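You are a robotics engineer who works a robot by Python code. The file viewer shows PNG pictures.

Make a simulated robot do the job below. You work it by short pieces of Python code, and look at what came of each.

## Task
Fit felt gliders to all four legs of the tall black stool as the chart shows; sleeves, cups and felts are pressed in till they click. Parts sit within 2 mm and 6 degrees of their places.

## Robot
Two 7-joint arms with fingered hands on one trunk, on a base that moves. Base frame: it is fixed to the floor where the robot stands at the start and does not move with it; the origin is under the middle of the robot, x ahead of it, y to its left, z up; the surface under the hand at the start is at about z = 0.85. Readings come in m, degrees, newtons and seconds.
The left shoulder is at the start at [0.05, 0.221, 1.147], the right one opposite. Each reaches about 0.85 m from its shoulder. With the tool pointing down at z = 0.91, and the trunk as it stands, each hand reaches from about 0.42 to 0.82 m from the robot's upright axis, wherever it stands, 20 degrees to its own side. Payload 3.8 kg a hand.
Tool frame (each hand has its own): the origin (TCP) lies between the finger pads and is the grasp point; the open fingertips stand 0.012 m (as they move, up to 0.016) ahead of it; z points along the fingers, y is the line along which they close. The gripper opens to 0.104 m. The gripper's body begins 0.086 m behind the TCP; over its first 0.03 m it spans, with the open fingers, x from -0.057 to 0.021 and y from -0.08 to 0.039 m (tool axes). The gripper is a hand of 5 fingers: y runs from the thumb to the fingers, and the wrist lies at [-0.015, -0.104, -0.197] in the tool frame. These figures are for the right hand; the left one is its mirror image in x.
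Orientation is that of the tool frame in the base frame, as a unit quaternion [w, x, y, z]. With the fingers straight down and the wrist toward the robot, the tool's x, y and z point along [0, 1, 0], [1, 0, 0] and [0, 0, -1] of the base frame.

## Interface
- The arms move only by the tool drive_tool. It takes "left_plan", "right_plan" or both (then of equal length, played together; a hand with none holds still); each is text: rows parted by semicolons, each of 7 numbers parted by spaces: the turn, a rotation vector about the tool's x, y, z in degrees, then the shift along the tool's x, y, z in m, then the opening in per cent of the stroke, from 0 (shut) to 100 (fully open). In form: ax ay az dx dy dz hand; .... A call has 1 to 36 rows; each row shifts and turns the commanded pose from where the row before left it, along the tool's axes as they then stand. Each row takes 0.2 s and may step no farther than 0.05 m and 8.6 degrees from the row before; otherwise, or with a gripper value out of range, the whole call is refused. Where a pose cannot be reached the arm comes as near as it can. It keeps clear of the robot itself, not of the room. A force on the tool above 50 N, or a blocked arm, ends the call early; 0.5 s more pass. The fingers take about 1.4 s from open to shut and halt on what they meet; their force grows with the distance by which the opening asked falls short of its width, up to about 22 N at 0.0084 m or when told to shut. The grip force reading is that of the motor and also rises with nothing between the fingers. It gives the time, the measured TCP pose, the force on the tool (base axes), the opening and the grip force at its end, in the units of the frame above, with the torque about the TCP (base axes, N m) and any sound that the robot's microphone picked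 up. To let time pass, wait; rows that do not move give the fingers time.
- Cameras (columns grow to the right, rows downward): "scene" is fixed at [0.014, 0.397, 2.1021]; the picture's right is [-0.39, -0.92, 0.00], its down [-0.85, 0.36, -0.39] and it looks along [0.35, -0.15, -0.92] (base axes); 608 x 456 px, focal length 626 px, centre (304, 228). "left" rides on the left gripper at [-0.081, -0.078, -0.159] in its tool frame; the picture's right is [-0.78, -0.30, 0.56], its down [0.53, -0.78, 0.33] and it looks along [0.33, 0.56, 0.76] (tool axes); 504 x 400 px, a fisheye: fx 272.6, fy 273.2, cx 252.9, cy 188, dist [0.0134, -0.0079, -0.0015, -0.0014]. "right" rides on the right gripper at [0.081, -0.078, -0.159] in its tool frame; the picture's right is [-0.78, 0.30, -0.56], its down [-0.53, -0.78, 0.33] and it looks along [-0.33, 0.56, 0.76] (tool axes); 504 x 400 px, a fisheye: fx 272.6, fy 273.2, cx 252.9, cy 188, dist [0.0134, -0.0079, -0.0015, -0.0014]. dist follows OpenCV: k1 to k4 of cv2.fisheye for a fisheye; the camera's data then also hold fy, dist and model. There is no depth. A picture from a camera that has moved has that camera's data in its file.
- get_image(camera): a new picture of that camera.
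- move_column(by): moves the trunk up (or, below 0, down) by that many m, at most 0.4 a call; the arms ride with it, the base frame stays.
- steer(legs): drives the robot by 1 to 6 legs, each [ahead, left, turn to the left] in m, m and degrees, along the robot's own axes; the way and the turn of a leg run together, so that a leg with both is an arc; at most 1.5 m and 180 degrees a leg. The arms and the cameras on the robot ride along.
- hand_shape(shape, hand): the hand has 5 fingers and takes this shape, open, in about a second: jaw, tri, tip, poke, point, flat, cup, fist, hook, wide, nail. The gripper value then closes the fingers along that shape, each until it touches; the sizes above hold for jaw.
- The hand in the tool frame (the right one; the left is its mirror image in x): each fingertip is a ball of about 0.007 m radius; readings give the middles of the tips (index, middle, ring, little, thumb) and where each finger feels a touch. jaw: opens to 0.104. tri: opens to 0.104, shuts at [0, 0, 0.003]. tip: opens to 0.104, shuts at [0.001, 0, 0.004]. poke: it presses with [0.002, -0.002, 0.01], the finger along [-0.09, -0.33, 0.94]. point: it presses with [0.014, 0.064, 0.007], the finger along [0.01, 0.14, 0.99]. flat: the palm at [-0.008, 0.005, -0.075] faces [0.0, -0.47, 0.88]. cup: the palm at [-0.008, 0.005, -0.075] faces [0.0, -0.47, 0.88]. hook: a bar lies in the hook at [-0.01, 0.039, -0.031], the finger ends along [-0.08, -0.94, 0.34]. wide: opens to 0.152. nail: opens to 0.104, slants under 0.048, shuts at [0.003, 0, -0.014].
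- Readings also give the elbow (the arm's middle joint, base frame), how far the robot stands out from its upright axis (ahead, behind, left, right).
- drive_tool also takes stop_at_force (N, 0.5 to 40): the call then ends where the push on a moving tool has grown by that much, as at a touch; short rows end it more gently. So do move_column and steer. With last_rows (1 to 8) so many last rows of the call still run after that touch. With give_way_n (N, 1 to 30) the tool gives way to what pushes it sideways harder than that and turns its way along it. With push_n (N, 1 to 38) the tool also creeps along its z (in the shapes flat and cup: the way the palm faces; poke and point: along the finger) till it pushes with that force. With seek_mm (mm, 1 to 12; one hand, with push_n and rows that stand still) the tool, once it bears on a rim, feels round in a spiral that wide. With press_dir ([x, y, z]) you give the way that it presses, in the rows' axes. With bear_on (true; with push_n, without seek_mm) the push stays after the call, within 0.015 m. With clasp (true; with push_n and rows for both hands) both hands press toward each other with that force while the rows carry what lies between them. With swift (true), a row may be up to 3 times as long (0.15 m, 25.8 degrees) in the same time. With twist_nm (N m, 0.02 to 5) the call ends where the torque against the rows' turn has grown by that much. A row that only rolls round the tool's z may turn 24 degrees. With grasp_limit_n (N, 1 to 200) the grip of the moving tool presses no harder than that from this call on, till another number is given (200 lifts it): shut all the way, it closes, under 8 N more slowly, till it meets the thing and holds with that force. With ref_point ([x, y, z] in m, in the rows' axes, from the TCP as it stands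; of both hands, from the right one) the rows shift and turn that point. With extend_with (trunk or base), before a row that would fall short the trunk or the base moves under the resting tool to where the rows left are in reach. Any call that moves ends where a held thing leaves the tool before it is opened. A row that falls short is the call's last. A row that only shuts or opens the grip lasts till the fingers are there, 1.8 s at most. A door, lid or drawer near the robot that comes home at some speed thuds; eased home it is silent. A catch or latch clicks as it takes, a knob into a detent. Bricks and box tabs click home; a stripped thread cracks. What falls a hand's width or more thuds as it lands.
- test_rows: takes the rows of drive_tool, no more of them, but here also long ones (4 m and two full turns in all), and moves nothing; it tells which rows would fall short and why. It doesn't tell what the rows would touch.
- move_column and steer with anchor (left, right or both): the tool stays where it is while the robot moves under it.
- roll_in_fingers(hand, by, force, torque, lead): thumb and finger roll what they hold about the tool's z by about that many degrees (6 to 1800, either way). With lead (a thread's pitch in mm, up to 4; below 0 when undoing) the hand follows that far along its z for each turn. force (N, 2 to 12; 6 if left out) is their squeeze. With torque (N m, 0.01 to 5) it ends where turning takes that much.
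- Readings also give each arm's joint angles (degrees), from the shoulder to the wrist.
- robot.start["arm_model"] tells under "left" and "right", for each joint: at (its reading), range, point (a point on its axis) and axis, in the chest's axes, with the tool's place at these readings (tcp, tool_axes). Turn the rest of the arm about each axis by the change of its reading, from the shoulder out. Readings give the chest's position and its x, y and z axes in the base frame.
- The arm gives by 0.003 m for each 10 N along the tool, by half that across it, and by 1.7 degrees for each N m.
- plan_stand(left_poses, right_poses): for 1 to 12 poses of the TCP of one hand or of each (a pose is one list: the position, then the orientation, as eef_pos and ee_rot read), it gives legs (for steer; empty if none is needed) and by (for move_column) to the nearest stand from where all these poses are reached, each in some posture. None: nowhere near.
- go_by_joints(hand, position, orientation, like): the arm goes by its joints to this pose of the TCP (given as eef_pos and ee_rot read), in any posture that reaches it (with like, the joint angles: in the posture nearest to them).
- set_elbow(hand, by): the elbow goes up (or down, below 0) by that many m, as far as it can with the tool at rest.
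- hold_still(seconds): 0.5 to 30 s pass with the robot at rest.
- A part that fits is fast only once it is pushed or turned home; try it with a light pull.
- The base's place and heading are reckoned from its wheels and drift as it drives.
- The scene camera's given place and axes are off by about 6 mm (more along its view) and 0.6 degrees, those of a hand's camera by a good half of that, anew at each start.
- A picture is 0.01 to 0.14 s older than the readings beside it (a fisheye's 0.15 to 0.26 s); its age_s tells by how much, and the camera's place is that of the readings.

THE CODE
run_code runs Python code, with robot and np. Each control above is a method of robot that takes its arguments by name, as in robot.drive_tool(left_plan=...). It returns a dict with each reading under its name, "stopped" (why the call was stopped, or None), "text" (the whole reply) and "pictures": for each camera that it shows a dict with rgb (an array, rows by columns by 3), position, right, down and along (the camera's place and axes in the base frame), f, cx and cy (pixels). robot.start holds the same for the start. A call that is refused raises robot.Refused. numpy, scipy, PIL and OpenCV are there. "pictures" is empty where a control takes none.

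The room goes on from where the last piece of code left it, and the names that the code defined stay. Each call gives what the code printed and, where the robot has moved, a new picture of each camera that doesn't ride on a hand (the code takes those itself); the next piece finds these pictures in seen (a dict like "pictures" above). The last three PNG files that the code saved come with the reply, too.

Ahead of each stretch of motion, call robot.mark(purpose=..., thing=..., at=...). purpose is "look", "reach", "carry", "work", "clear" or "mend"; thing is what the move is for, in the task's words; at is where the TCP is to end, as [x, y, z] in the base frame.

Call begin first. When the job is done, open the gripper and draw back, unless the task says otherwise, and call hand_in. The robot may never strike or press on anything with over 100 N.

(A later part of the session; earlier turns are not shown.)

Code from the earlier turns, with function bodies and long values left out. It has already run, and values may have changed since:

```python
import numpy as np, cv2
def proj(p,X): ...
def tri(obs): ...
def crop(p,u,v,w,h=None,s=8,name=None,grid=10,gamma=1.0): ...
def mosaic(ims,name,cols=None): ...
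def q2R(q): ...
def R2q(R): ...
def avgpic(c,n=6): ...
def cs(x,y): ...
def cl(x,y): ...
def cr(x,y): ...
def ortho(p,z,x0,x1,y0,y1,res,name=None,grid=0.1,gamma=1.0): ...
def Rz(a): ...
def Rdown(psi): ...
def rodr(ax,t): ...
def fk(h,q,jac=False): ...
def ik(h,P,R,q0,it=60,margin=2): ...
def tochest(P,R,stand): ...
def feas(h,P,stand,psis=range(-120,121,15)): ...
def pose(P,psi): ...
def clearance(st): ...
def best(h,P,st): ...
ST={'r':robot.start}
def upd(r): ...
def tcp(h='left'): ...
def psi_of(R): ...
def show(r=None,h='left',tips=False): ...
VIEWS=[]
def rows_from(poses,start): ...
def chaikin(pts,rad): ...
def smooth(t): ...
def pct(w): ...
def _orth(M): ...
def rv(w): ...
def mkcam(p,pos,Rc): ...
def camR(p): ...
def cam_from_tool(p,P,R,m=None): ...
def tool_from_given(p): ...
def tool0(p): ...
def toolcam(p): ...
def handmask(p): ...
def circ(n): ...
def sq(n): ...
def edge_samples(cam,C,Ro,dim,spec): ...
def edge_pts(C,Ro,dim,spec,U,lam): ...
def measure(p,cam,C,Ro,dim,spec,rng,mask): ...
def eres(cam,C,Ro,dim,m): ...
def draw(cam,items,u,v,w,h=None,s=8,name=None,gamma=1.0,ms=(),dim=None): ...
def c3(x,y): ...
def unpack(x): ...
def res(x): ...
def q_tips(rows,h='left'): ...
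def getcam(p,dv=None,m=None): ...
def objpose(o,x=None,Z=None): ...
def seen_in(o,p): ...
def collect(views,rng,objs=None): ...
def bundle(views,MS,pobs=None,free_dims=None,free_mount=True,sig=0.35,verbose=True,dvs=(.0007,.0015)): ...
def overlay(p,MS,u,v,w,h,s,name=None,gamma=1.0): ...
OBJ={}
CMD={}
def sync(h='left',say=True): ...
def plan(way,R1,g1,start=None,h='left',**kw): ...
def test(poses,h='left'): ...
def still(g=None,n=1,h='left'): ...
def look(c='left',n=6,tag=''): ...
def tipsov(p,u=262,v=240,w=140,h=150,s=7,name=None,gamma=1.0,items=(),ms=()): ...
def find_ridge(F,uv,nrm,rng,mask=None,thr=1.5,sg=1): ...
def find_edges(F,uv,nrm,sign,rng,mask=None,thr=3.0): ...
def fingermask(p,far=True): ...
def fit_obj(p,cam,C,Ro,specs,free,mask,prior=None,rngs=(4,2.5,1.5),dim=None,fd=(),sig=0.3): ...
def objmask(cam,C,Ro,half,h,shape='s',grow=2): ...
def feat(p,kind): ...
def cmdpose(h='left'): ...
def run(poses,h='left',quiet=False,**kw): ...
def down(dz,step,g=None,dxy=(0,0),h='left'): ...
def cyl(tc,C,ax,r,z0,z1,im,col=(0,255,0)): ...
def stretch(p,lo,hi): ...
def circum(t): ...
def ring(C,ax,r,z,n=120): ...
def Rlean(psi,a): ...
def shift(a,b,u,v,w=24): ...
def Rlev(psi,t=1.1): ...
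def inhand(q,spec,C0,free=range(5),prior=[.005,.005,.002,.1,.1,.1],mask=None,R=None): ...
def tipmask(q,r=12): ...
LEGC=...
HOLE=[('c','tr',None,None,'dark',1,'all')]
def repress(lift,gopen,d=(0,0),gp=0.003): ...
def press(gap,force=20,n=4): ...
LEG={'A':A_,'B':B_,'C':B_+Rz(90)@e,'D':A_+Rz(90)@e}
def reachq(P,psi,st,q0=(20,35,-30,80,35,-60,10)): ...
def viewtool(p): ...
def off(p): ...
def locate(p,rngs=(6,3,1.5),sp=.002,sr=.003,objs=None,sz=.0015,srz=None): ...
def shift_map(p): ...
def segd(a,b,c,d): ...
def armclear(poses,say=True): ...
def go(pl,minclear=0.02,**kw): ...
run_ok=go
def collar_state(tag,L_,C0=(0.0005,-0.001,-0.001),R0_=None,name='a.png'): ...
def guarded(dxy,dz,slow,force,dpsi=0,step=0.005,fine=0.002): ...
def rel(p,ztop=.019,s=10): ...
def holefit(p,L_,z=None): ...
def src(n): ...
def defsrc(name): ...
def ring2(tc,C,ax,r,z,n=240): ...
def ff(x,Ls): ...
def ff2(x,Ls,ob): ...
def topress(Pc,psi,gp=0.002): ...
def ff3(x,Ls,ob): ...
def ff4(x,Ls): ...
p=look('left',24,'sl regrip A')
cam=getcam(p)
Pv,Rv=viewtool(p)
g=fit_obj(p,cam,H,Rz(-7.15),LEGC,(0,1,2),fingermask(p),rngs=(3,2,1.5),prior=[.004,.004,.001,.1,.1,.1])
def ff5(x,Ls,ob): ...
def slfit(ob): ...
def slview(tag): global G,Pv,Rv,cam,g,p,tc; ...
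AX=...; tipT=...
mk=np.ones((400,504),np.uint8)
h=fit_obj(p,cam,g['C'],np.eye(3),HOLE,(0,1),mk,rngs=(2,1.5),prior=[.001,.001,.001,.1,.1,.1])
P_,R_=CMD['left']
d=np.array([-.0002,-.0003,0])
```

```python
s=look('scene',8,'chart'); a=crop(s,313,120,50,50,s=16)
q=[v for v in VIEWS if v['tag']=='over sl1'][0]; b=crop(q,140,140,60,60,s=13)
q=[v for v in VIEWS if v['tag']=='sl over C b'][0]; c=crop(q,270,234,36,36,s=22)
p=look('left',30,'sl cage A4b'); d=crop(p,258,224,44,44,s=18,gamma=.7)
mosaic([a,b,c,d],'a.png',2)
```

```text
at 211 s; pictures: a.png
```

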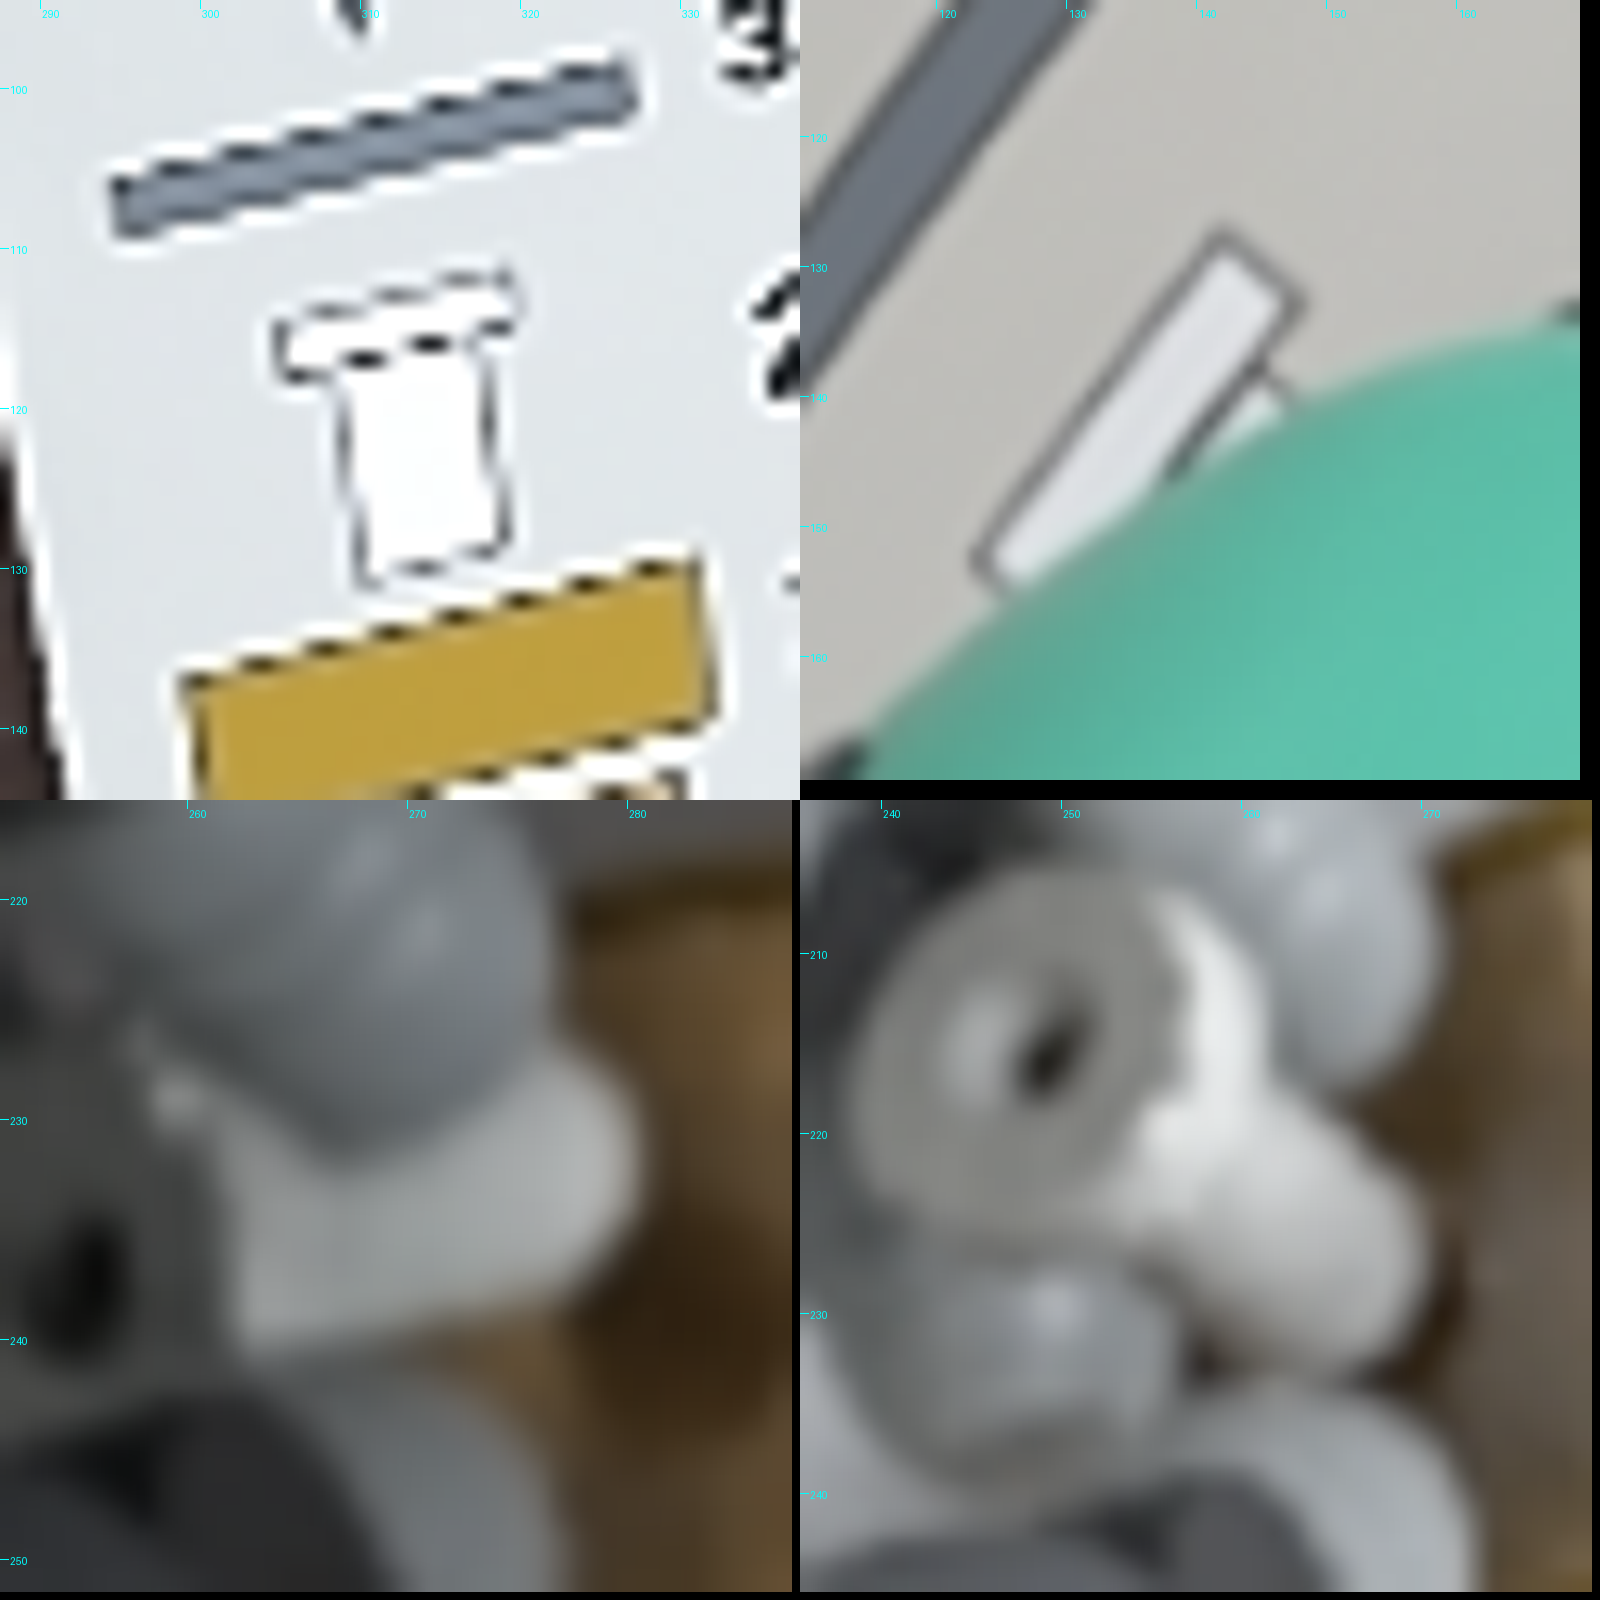

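```python
P_,R_=CMD['left']; g_=ST['g_left']; d=np.array([-.0026,.0002,.0010])
run([(P_+d*[.4,.4,1],R_,g_),(P_+d*[.75,.75,1],R_,g_),(P_+d,R_,g_),(P_+d,R_,g_),(P_+d,R_,g_)])
slview('sl cage A5')
```

```text
t 212.2 P [0.7481 0.4259 1.0121] psi -0.19 z [0.034  0.0282] F [-0.4, 0.0, 0.6] T [0.0, -0.02, -0.02] w 0.0119 g 0.1 stop None
    q [43.5, 47.0, -24.0, 77.7, 44.3, -67.5, 10.9] elb [0.319, 0.4719, 1.1394]
     left_mean force [0.23, 0.13, 0.34]
     left_touch [[-0.0086, 0.015, 0.0073], [0.002, 0.0088, 0.0016], None, None, None]
     right_mean force [-0.12, 0.02, -0.2]
     left joints allow a turn about the tool's z of [60.0, -110.0]
[-0.322   0.1411 -0.9708] [0.7479 0.4254 1.0106] [[-0.0091, 0.0164, 0.0024], [0.0073, 0.0064, 0.0018], [-0.0001, -0.0075, 0.0009]] [-5.2981  4.1871  1.7   ] 0.012790971407331151
[0.757  0.4242 0.999 ] 0.12625843245690613 30 hole in tool [-1.5803  8.698  11.9141] need [ 2.6179 -0.1392 -2.0543]
at 212 s; pictures: scene, a.png
```

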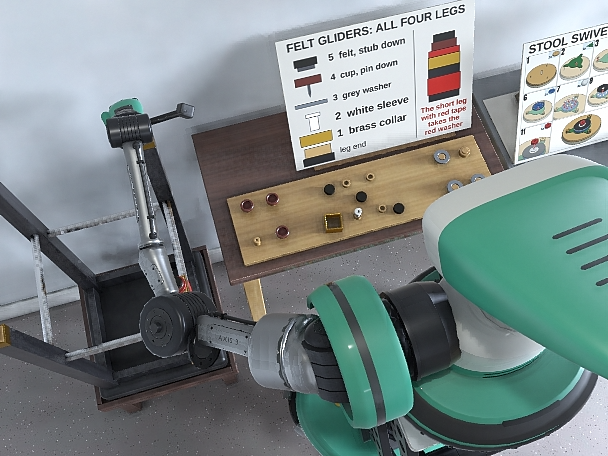

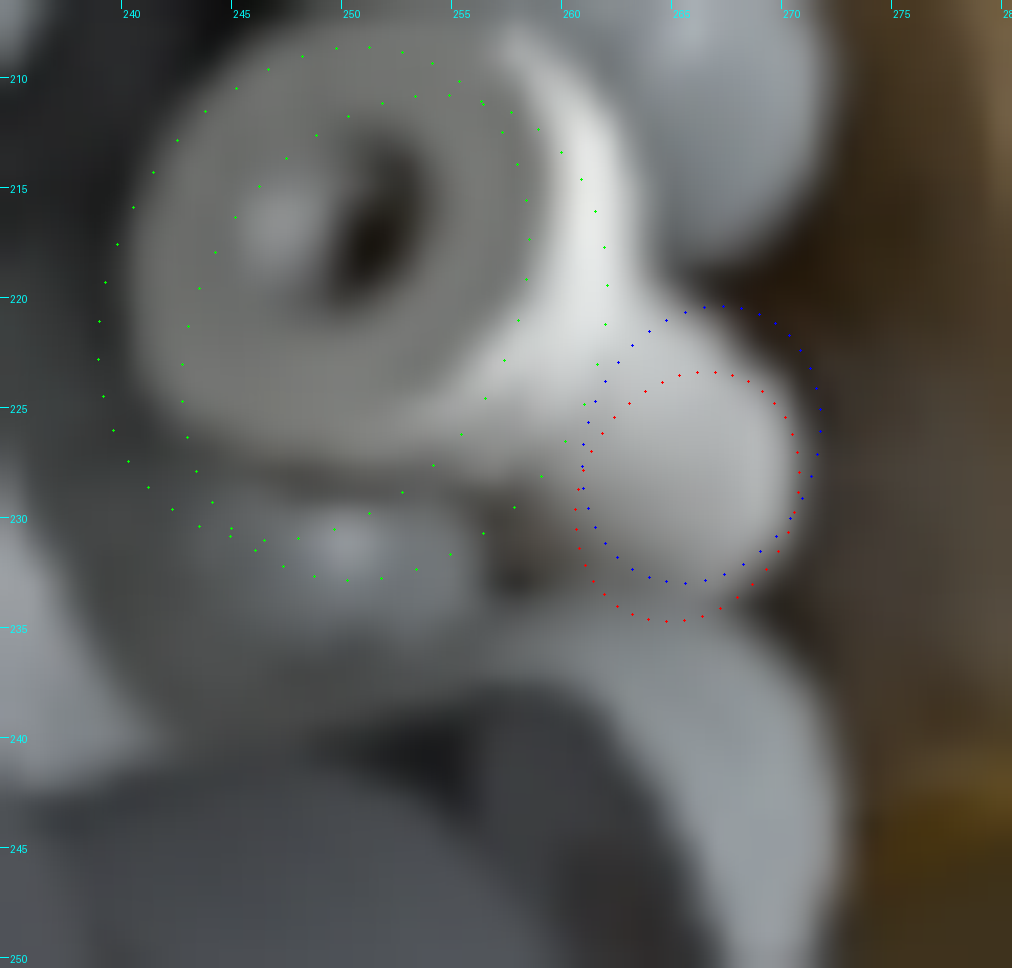

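```python
P_,R_=CMD['left']
run([(P_,R_,pct(.0172)),(P_,R_,pct(.0172))])
slview('sl cage A6')
b=crop(p,260,228,70,60,s=15,grid=10,gamma=.8); cyl(cam,g['C'],[0,0,1],.0049,0,0,b,(0,0,255)); cyl(cam,g['C'],[0,0,1],.008,.0066,.023,b,(255,0,0)); b.save('a.png')
```

```text
t 213.5 P [0.7482 0.4259 1.0121] psi -0.19 z [0.034  0.0282] F [0.5, -0.3, 0.5] T [0.02, -0.01, 0.01] w 0.0162 g 0.1 stop None
    q [43.5, 47.0, -24.0, 77.7, 44.3, -67.5, 10.9] elb [0.319, 0.4719, 1.1394]
     left_mean force [-0.04, 0.03, 0.11]
     right_mean force [0.25, 0.11, -0.18]
     left joints allow a turn about the tool's z of [60.0, -110.0]
[-0.2699  0.1494 -0.965 ] [0.748  0.4254 1.0106] [[-0.0087, 0.0199, 0.0031], [0.0075, 0.0084, 0.0023], [0.0008, -0.0088, 0.0012]] [-7.5511  4.358   2.2   ] 0.015584412672518035
[0.7572 0.4242 0.9991] 0.10091025719381644 30 hole in tool [-1.5426  8.7772 11.828 ] need [ 2.6942 -0.1039 -1.9645]
at 214 s; pictures: scene, a.png
```

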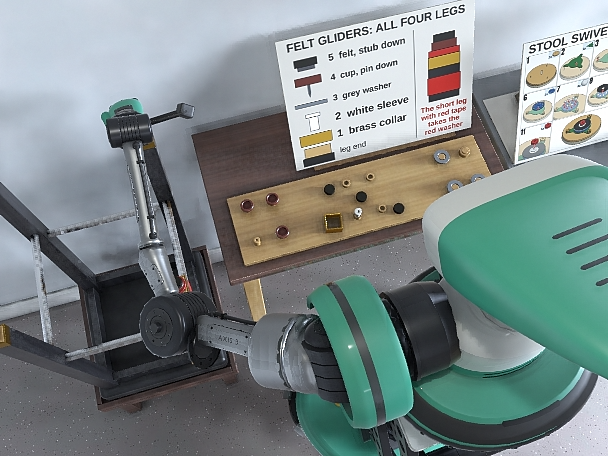

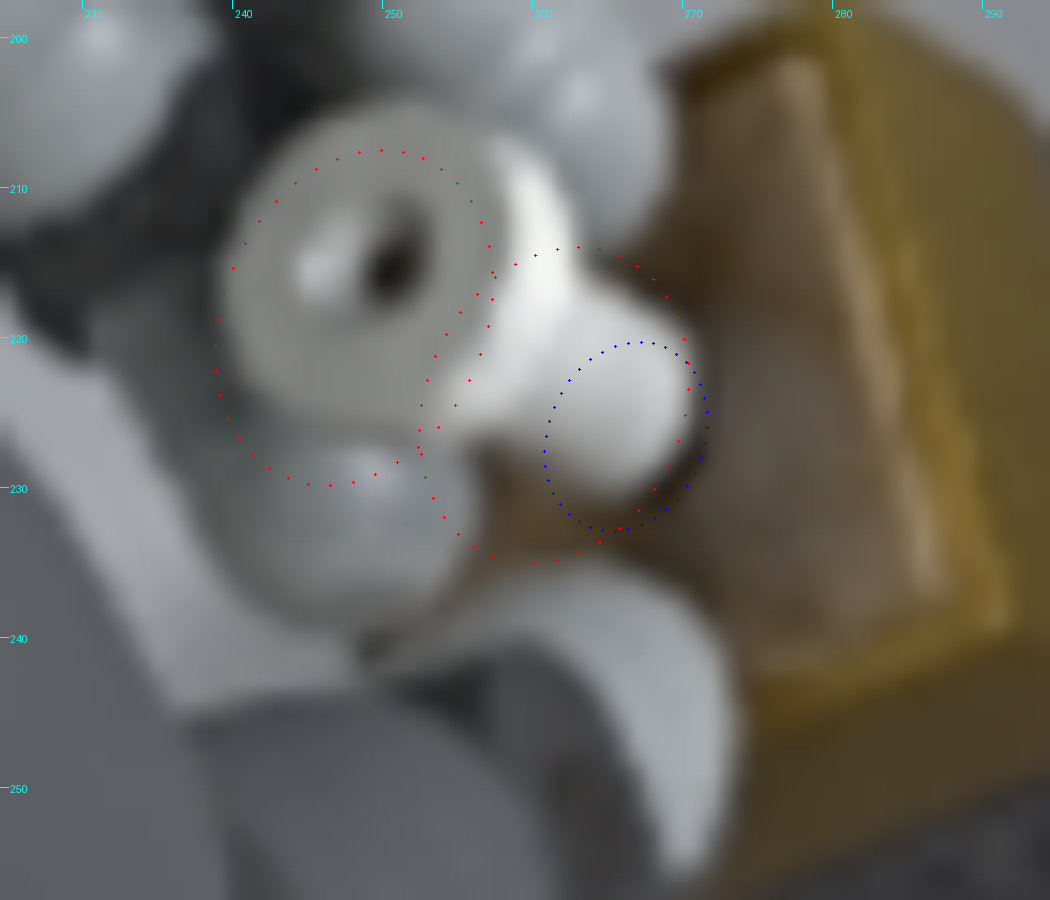

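```python
upd(robot.hold_still(seconds=0.5)); show()
slview('sl cage A7')
b=crop(p,260,228,70,60,s=15,grid=10,gamma=.8); cyl(cam,g['C'],[0,0,1],.0049,0,0,b,(0,0,255)); cyl(cam,g['C'],[0,0,1],.008,.0066,.023,b,(255,0,0)); b.save('a.png')
```

```text
t 214.0 P [0.7482 0.4259 1.0122] psi -0.19 z [0.034  0.0282] F [0.3, -0.5, 0.5] T [0.02, 0.0, 0.02] w 0.0187 g 0.1 stop None
    q [43.5, 47.0, -24.0, 77.7, 44.3, -67.5, 10.9] elb [0.319, 0.4719, 1.1394]
     left_mean force [0.28, 0.23, -0.01]
     left_touch [[-0.0123, 0.0188, 0.0109], None, None, None, None]
     right_mean force [0.19, -0.09, -0.02]
[-0.2668  0.0904 -0.9184] [0.748  0.4254 1.0107] [[-0.0087, 0.0199, 0.0031], [0.0081, 0.01, 0.0015], [0.0001, -0.011, 0.0015]] [-6.9286  3.7014  2.0333] 0.01629517405592158
[0.757  0.4242 0.9989] 0.10412130946940337 26 hole in tool [-1.5227  8.6236 11.9936] need [ 2.5463 -0.0793 -2.1345]
at 214 s; pictures: scene, a.png
```

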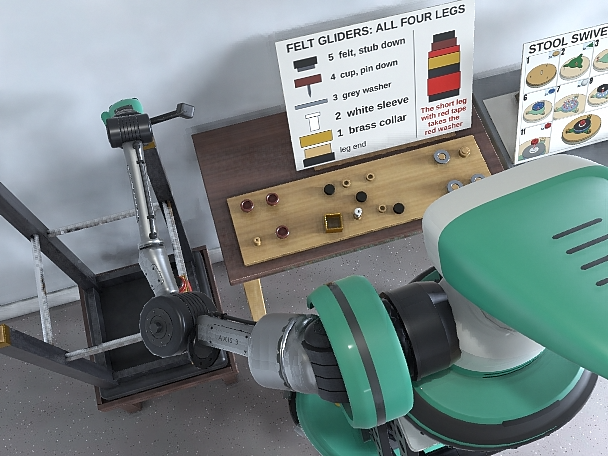

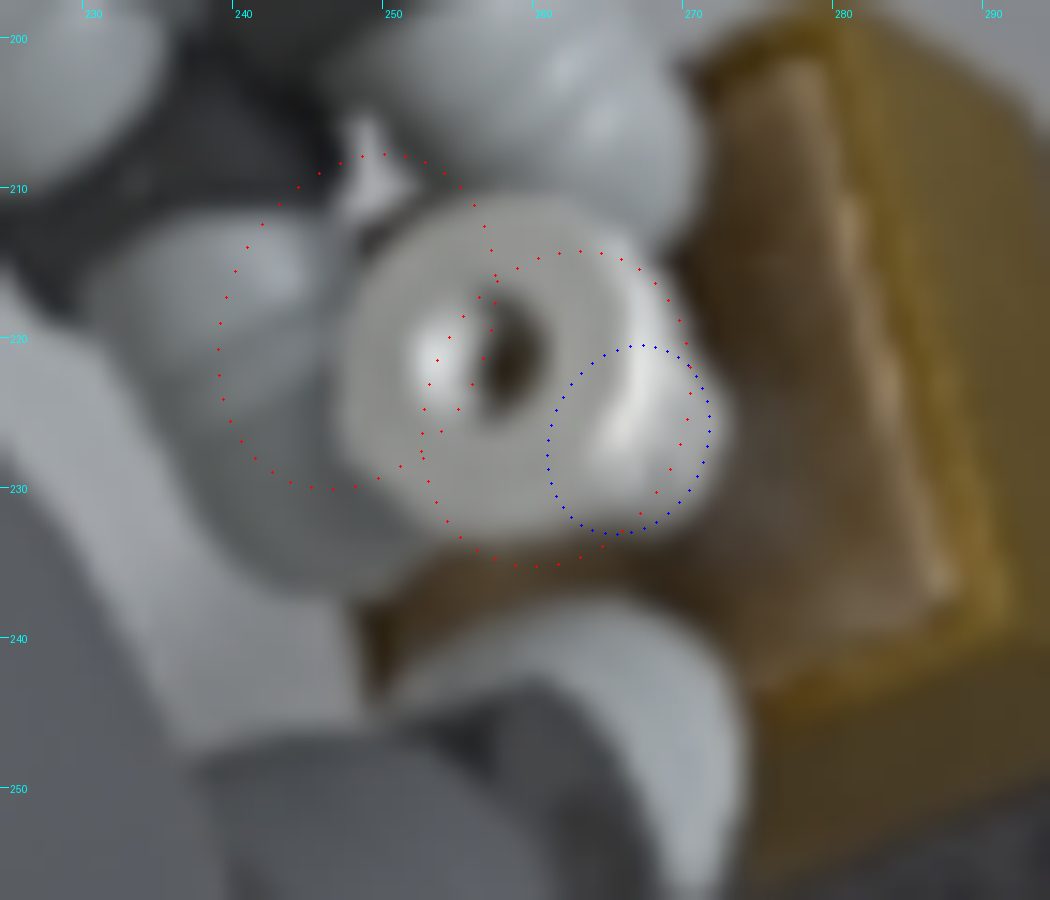

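```python
H=np.array([.7566,.4238,1.000]); LEG['A']=H.copy()
P_,R_=CMD['left']; g_=pct(.028)
run([(P_+[0,0,.0008],R_,g_),(P_+[.003,-.0005,.0015],R_,g_),(P_+[.006,-.001,.003],R_,g_),(P_+[.0075,-.0015,.008],R_,g_),(P_+[.008,-.0015,.011],Rdown(0),g_),(P_+[.008,-.0015,.011],Rdown(0),g_)])
p=look('left',12,'sl dropped A'); print(p['P'],off(p)*1000); cam=getcam(p); print(p['tips'][[0,1,4]])
g=fit_obj(p,cam,H,Rz(-7.15),LEGC,(0,1),fingermask(p),rngs=(3,2,1.5)); print(g['C'],g['med'],g['n'])
im=draw(cam,[(g['C'],Rz(-7.15),HOLE+LEGC)],274,238,76,66,12,gamma=.8); cyl(cam,g['C'],[0,0,1],.008,0.0066,.0066,im,(255,0,0)); im.save('a.png')
```

```text
t 215.6 P [0.756  0.4244 1.022 ] psi 0.00 z [0.     0.0057] F [-1.1, -0.2, -0.4] T [0.01, 0.0, -0.01] w 0.0278 g 0.0 stop None
    q [47.7, 45.2, -24.5, 73.6, 45.6, -70.2, 8.8] elb [0.3326, 0.465, 1.1447]
     left joints allow a turn about the tool's z of [50.0, -100.0]
[0.756  0.4244 1.022 ] [-0.794   0.443  -0.9597]
[[-0.0084  0.0201  0.0041]
 [ 0.0098  0.0209  0.0041]
 [ 0.0013 -0.0226  0.003 ]]
[0.7565 0.4243 1.    ] 0.14305778611405268 28
at 216 s; pictures: scene, a.png
```

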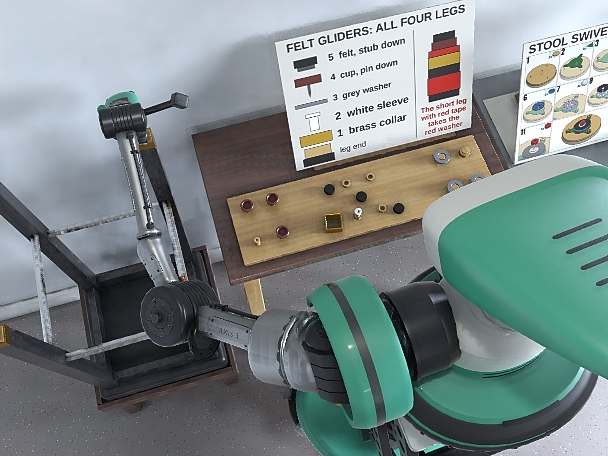

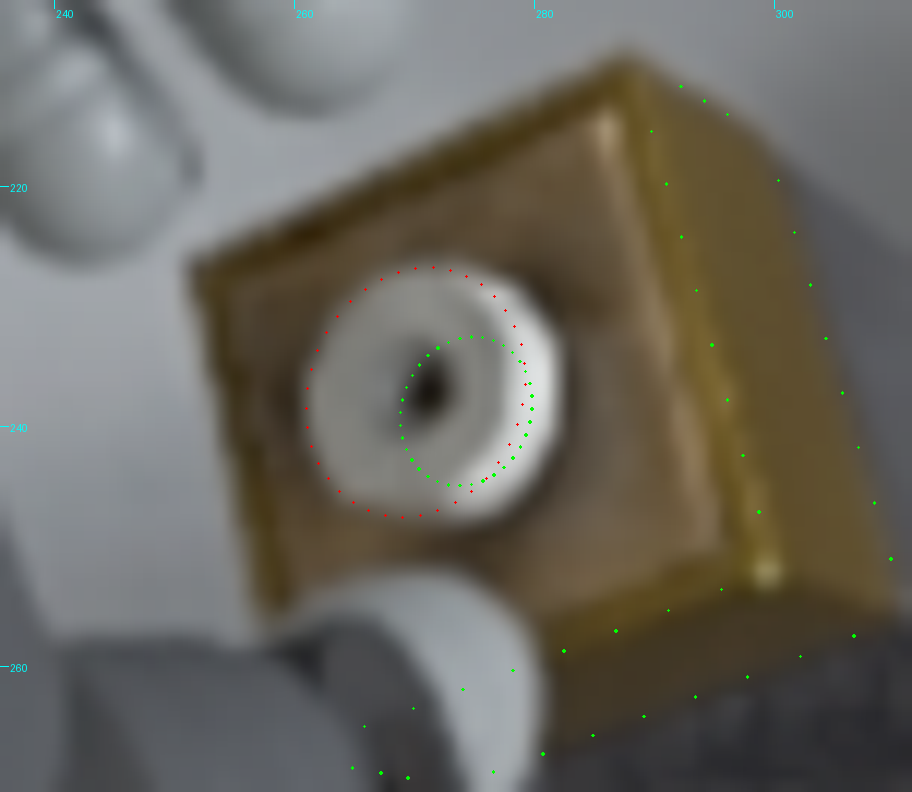

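```python
P_,R_=CMD['left']
run([(P_,R_,pct(.0035))],grasp_limit_n=200); print(ST['r']['left_fingertips'])
r=press(0.003,n=5)
p=look('left',8,'sl pressed A'); cam=getcam(p); print(off(p)*1000,p['tips'][[0,1,4]])
im=draw(cam,[(H,Rz(-7.15),HOLE+LEGC)],272,238,76,66,10,gamma=.7); im.save('a.png')
```

```text
t 217.1 P [0.7559 0.4243 1.0219] psi 0.00 z [0.     0.0057] F [-0.6, 1.0, -0.2] T [-0.01, 0.0, 0.03] w 0.005 g 0.1 stop None
    q [47.6, 45.2, -24.5, 73.6, 45.6, -70.1, 8.8] elb [0.3326, 0.465, 1.1447]
     left_mean force [-0.08, -0.08, -0.05]
     right_mean force [-0.05, 0.14, 0.14]
     left joints allow a turn about the tool's z of [50.0, -100.0]
[[-0.0093, 0.008, 0.0028], [0.0087, 0.0085, 0.0034], [0.0249, -0.0072, -0.0564], [0.0361, -0.0081, -0.0619], [-0.0005, -0.006, 0.0024]]
t 218.8 P [0.7553 0.424  1.0118] psi -0.00 z [0.0113 0.0028] F [-2.3, 0.3, 19.8] T [-0.03, 0.23, 0.01] w 0.0023 g 0.0 stop None
    q [46.6, 44.7, -24.4, 72.7, 45.2, -68.2, 8.5] elb [0.3303, 0.4614, 1.1397]
     left_mean force [-1.73, 0.4, 16.9]
     left_touch [[-0.0074, 0.0061, 0.0081], [0.0052, 0.0061, 0.0089], None, None, [-0.0018, -0.011, 0.0114]]
     right_mean force [-0.03, 0.21, 0.15]
     left joints allow a turn about the tool's z of [50.0, -100.0]
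     heard snap
   sync d [ -0.14   0.11 -20.48] [ 0.   0.  -0.1]
   cmd [0.7561 0.4239 0.9991]
[-1.6456 -0.1382 12.9814] [[-0.0088  0.0088  0.0042]
 [ 0.009   0.0085  0.004 ]
 [-0.0007 -0.0092  0.0036]]
at 219 s; pictures: scene, a.png
```

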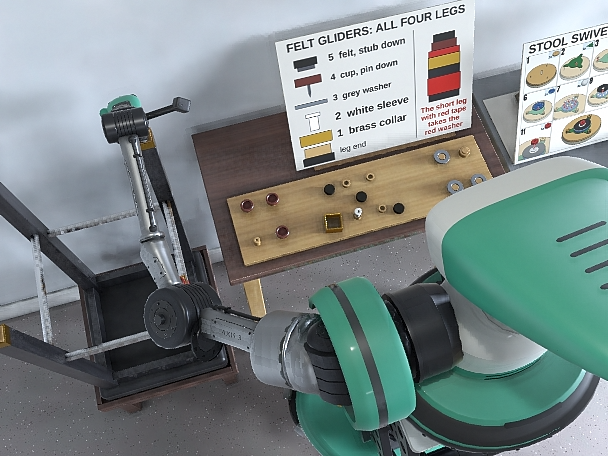

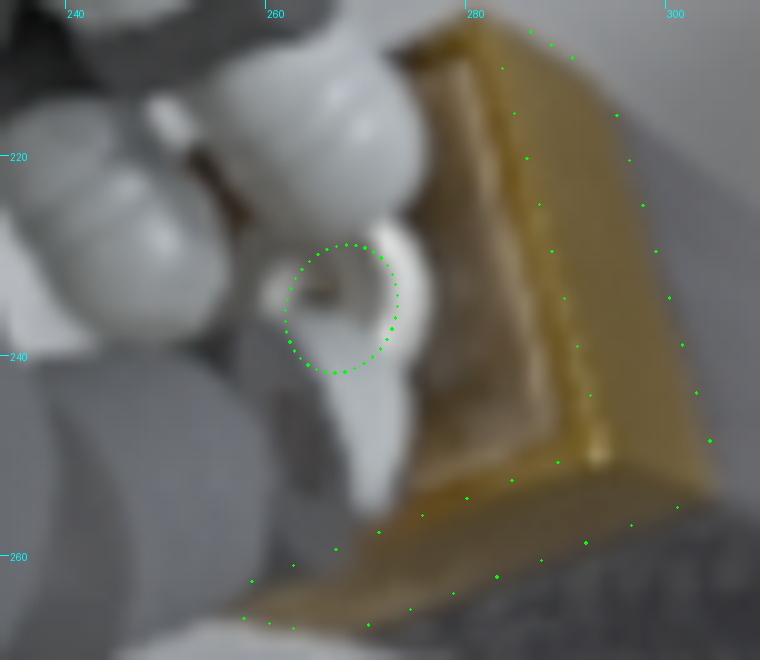

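```python
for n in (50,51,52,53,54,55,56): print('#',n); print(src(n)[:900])
ims=[]
for tag in ('over sl4','at sl4','over sl1'):
    q=[v for v in VIEWS if v['tag']==tag][0]; cm=getcam(q)
    for k in ('w1','w2'):
        uv=proj(cm,objpose(OBJ[k])[0]); 
        if 30<uv[0]<474 and 30<uv[1]<370: ims.append(crop(q,int(uv[0]),int(uv[1])+4,60,60,s=10))
mosaic(ims,'a.png',3)
```

```text
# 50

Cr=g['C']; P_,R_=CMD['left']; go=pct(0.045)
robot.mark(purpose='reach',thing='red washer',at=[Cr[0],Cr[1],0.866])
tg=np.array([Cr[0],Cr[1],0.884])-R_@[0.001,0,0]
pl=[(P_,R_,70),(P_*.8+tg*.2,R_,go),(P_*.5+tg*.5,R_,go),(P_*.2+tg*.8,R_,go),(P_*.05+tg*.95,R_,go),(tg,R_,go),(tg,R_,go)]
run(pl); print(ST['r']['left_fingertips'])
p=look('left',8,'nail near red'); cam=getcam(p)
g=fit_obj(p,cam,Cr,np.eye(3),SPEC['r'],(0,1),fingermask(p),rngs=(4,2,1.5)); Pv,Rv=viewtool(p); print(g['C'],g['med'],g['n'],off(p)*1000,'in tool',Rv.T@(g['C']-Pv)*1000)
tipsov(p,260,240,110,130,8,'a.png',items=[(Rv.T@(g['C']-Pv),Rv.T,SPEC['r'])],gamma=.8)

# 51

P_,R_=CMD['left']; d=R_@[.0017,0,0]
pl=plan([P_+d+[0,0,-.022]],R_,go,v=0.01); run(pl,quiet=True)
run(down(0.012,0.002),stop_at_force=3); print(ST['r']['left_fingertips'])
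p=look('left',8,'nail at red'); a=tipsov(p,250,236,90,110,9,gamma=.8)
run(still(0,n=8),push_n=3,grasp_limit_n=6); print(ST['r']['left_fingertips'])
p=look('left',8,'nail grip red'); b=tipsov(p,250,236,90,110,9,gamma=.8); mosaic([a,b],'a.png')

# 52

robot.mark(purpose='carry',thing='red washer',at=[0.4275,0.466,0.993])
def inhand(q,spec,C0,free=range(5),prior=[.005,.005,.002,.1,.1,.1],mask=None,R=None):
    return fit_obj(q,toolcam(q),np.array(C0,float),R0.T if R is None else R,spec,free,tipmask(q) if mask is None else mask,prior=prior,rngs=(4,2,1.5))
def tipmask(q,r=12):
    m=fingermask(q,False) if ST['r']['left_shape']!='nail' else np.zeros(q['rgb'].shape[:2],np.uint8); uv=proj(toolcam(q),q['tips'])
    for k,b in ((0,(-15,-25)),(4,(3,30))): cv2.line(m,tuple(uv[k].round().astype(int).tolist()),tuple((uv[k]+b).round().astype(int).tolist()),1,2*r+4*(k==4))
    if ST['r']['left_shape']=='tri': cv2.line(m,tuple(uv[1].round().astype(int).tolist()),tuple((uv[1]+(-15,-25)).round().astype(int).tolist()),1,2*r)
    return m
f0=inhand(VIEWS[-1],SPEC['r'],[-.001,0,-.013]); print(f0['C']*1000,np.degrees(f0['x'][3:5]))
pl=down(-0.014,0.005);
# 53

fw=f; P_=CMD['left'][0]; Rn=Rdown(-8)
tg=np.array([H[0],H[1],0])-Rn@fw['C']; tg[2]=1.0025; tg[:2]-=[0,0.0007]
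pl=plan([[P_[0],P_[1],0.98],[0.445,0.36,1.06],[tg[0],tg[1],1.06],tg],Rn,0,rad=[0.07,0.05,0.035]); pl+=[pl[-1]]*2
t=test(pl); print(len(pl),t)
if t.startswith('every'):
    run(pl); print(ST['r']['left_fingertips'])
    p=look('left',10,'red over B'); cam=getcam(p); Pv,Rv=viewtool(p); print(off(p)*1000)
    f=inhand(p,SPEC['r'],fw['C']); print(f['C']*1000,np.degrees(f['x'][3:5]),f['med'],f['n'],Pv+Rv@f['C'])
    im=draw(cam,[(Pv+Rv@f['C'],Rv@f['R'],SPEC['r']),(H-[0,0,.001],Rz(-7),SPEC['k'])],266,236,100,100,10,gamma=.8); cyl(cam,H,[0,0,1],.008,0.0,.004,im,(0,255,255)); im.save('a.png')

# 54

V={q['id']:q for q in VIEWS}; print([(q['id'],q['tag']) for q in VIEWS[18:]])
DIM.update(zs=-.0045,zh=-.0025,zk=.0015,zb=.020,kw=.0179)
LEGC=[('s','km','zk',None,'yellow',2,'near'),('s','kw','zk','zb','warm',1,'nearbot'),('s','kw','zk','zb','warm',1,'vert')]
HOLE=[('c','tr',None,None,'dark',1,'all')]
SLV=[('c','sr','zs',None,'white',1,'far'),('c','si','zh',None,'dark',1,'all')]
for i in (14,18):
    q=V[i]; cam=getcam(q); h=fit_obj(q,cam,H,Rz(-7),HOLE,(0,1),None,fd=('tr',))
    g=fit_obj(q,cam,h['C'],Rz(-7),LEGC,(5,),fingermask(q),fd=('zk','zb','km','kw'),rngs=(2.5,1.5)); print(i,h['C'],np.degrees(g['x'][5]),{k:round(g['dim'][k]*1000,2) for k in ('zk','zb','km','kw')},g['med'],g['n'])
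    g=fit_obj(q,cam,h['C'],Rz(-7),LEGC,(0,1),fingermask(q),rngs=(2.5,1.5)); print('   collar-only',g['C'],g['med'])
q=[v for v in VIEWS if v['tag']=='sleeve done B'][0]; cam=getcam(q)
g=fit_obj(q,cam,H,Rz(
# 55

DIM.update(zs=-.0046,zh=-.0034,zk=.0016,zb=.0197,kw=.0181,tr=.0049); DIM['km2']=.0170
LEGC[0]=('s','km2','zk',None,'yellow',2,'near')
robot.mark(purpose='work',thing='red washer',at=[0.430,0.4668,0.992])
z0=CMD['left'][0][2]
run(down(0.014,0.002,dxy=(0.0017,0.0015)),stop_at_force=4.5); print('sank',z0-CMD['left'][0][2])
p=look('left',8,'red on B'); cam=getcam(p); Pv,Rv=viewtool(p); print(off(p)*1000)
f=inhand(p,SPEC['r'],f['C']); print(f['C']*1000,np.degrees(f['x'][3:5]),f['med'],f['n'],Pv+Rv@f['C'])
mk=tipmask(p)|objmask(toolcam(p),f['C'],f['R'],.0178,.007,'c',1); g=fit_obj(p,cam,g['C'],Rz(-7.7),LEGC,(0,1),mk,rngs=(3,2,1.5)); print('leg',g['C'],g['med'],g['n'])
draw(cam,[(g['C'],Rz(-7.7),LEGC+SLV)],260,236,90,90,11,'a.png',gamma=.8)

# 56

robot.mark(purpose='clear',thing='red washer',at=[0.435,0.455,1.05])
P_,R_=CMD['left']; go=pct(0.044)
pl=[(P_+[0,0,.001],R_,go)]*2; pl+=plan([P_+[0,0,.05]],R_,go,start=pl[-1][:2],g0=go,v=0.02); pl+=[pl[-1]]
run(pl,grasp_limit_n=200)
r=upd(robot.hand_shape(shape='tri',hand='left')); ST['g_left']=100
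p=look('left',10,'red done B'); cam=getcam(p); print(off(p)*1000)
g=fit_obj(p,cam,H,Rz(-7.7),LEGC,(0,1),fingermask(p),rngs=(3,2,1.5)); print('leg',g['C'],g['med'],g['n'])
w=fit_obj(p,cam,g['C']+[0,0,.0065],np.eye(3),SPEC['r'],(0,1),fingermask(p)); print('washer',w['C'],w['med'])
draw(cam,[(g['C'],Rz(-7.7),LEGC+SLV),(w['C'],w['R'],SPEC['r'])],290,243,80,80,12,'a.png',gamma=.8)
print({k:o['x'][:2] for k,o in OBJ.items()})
at 219 s; pictures: a.png
```

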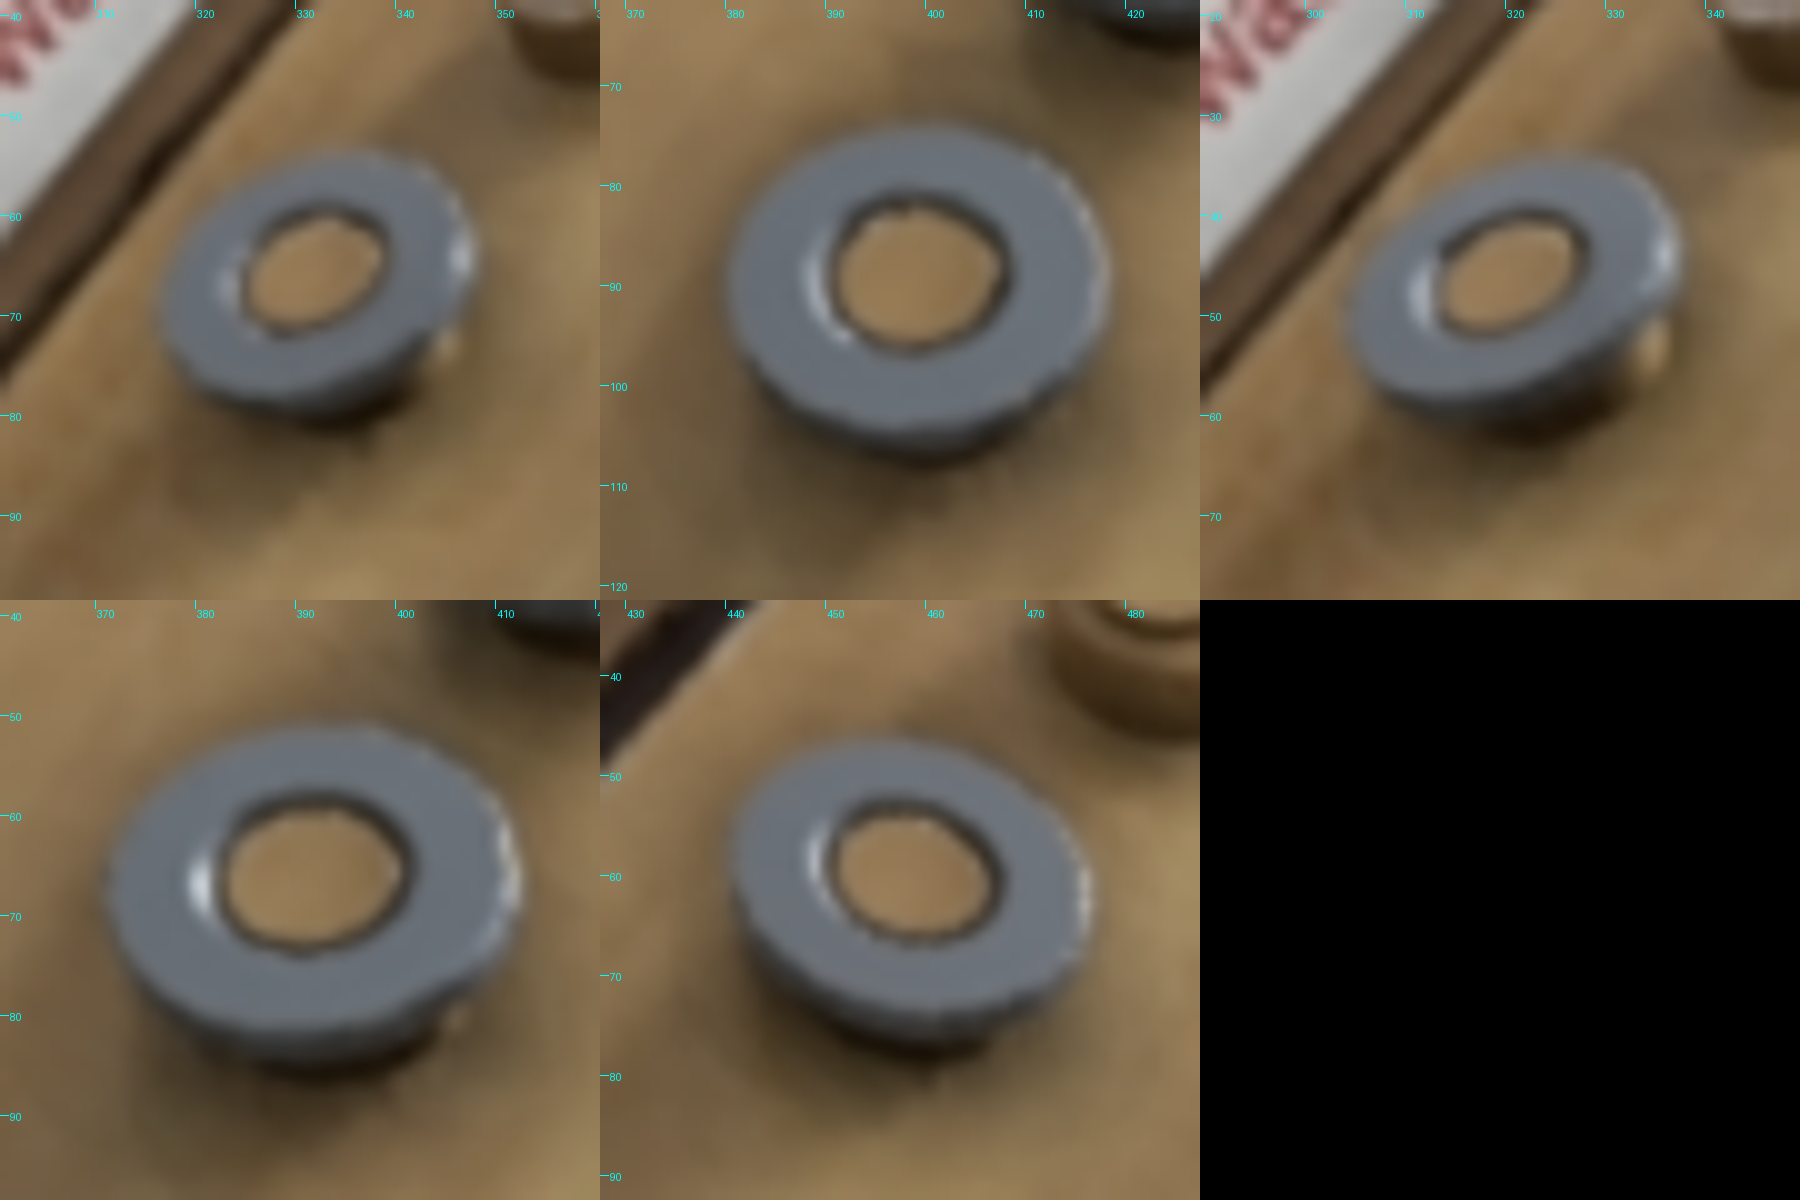

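```python
robot.mark(purpose='clear',thing='white sleeve',at=[0.75,0.415,1.07])
P_,R_=CMD['left']; g=ST['g_left']
pl=[(P_+[0,0,.008],R_,g),(P_+[0,0,.02],R_,g),(P_+[0,0,.036],R_,g+5),(P_+[-.003,-.004,.055],R_,g+15),(P_+[-.008,-.012,.070],R_,g+25)]
run(pl)
r=upd(robot.hand_shape(shape='nail',hand='left')); ST['g_left']=100; sync(); print(r['left_fingertips'])
C,_=objpose(OBJ['w1']); Rn=Rdown(-30)
robot.mark(purpose='reach',thing='grey washer',at=[C[0],C[1],0.862])
tg=np.array([C[0],C[1],0.893])-Rn@[-.0013,-.0003,0]
pl=plan([[0.59,0.22,1.06],[C[0],C[1]+.04,1.0],tg],Rn,pct(0.045),rad=[0.1,0.08],turn=(0.1,0.9),grip=(0.0,0.4)); pl+=[pl[-1]]*2
print(len(pl))
run_ok(pl); print(ST['r']['left_fingertips'])
p=look('left',10,'over w1'); print(p['P'],off(p)*1000)
MS=locate(p); print(off(p)*1000)
overlay(p,MS,300,230,330,260,4,'a.png')
```

```text
t 220.3 P [0.7466 0.413  1.0675] psi 0.00 z [ 0.0014 -0.0014] F [0.7, 1.1, -0.5] T [-0.02, 0.0, 0.01] w 0.0273 g 0.0 stop None
    q [50.3, 45.9, -23.5, 78.1, 45.9, -76.6, 11.1] elb [0.3348, 0.4673, 1.1537]
     left joints allow a turn about the tool's z of [60.0, -110.0]
   sync d [ 0. -0. -0.] [0.   0.   0.01]
[[0.0, 0.0565, 0.0026], [0.0085, -0.0053, -0.0429], [0.0247, -0.0075, -0.0551], [0.0379, -0.0081, -0.0614], [-0.0008, -0.0592, 0.002]]
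21
   arm clearance (np.float64(0.047), 'B elbow', 9) end q [ 44.  -5. -70.  79.  11. -72.  48.] elbow [0.342 0.211 1.065]
t 225.8 P [ 0.5261 -0.1677  0.8927] psi -29.84 z [-0.0003  0.0045] F [0.5, 0.3, -0.2] T [0.0, -0.02, 0.04] w 0.0455 g 0.2 stop None
    q [53.7, -3.0, -80.7, 78.8, 20.2, -70.2, 56.7] elb [0.374, 0.2186, 1.0975]
     left_mean force [-0.14, -0.69, -0.2]
     right_mean force [0.09, -0.22, 0.23]
     left joints allow a turn about the tool's z of [100.0, -40.0]
[[-0.0014, 0.0301, -0.0141], [0.009, -0.0036, -0.0468], [0.0247, -0.0075, -0.0551], [0.035, -0.0081, -0.0609], [-0.001, -0.031, -0.0153]]
[ 0.5261 -0.1677  0.8927] [ 0.1093 -0.365  -0.8606]
   locate dv [ 0.15 -0.4  -1.39] [-0.02  0.01  0.05] med px 0.24 ['w1', 'w2', 'w3']
[ 0.2569 -0.7682 -2.2466]
at 226 s; pictures: scene, a.png
```

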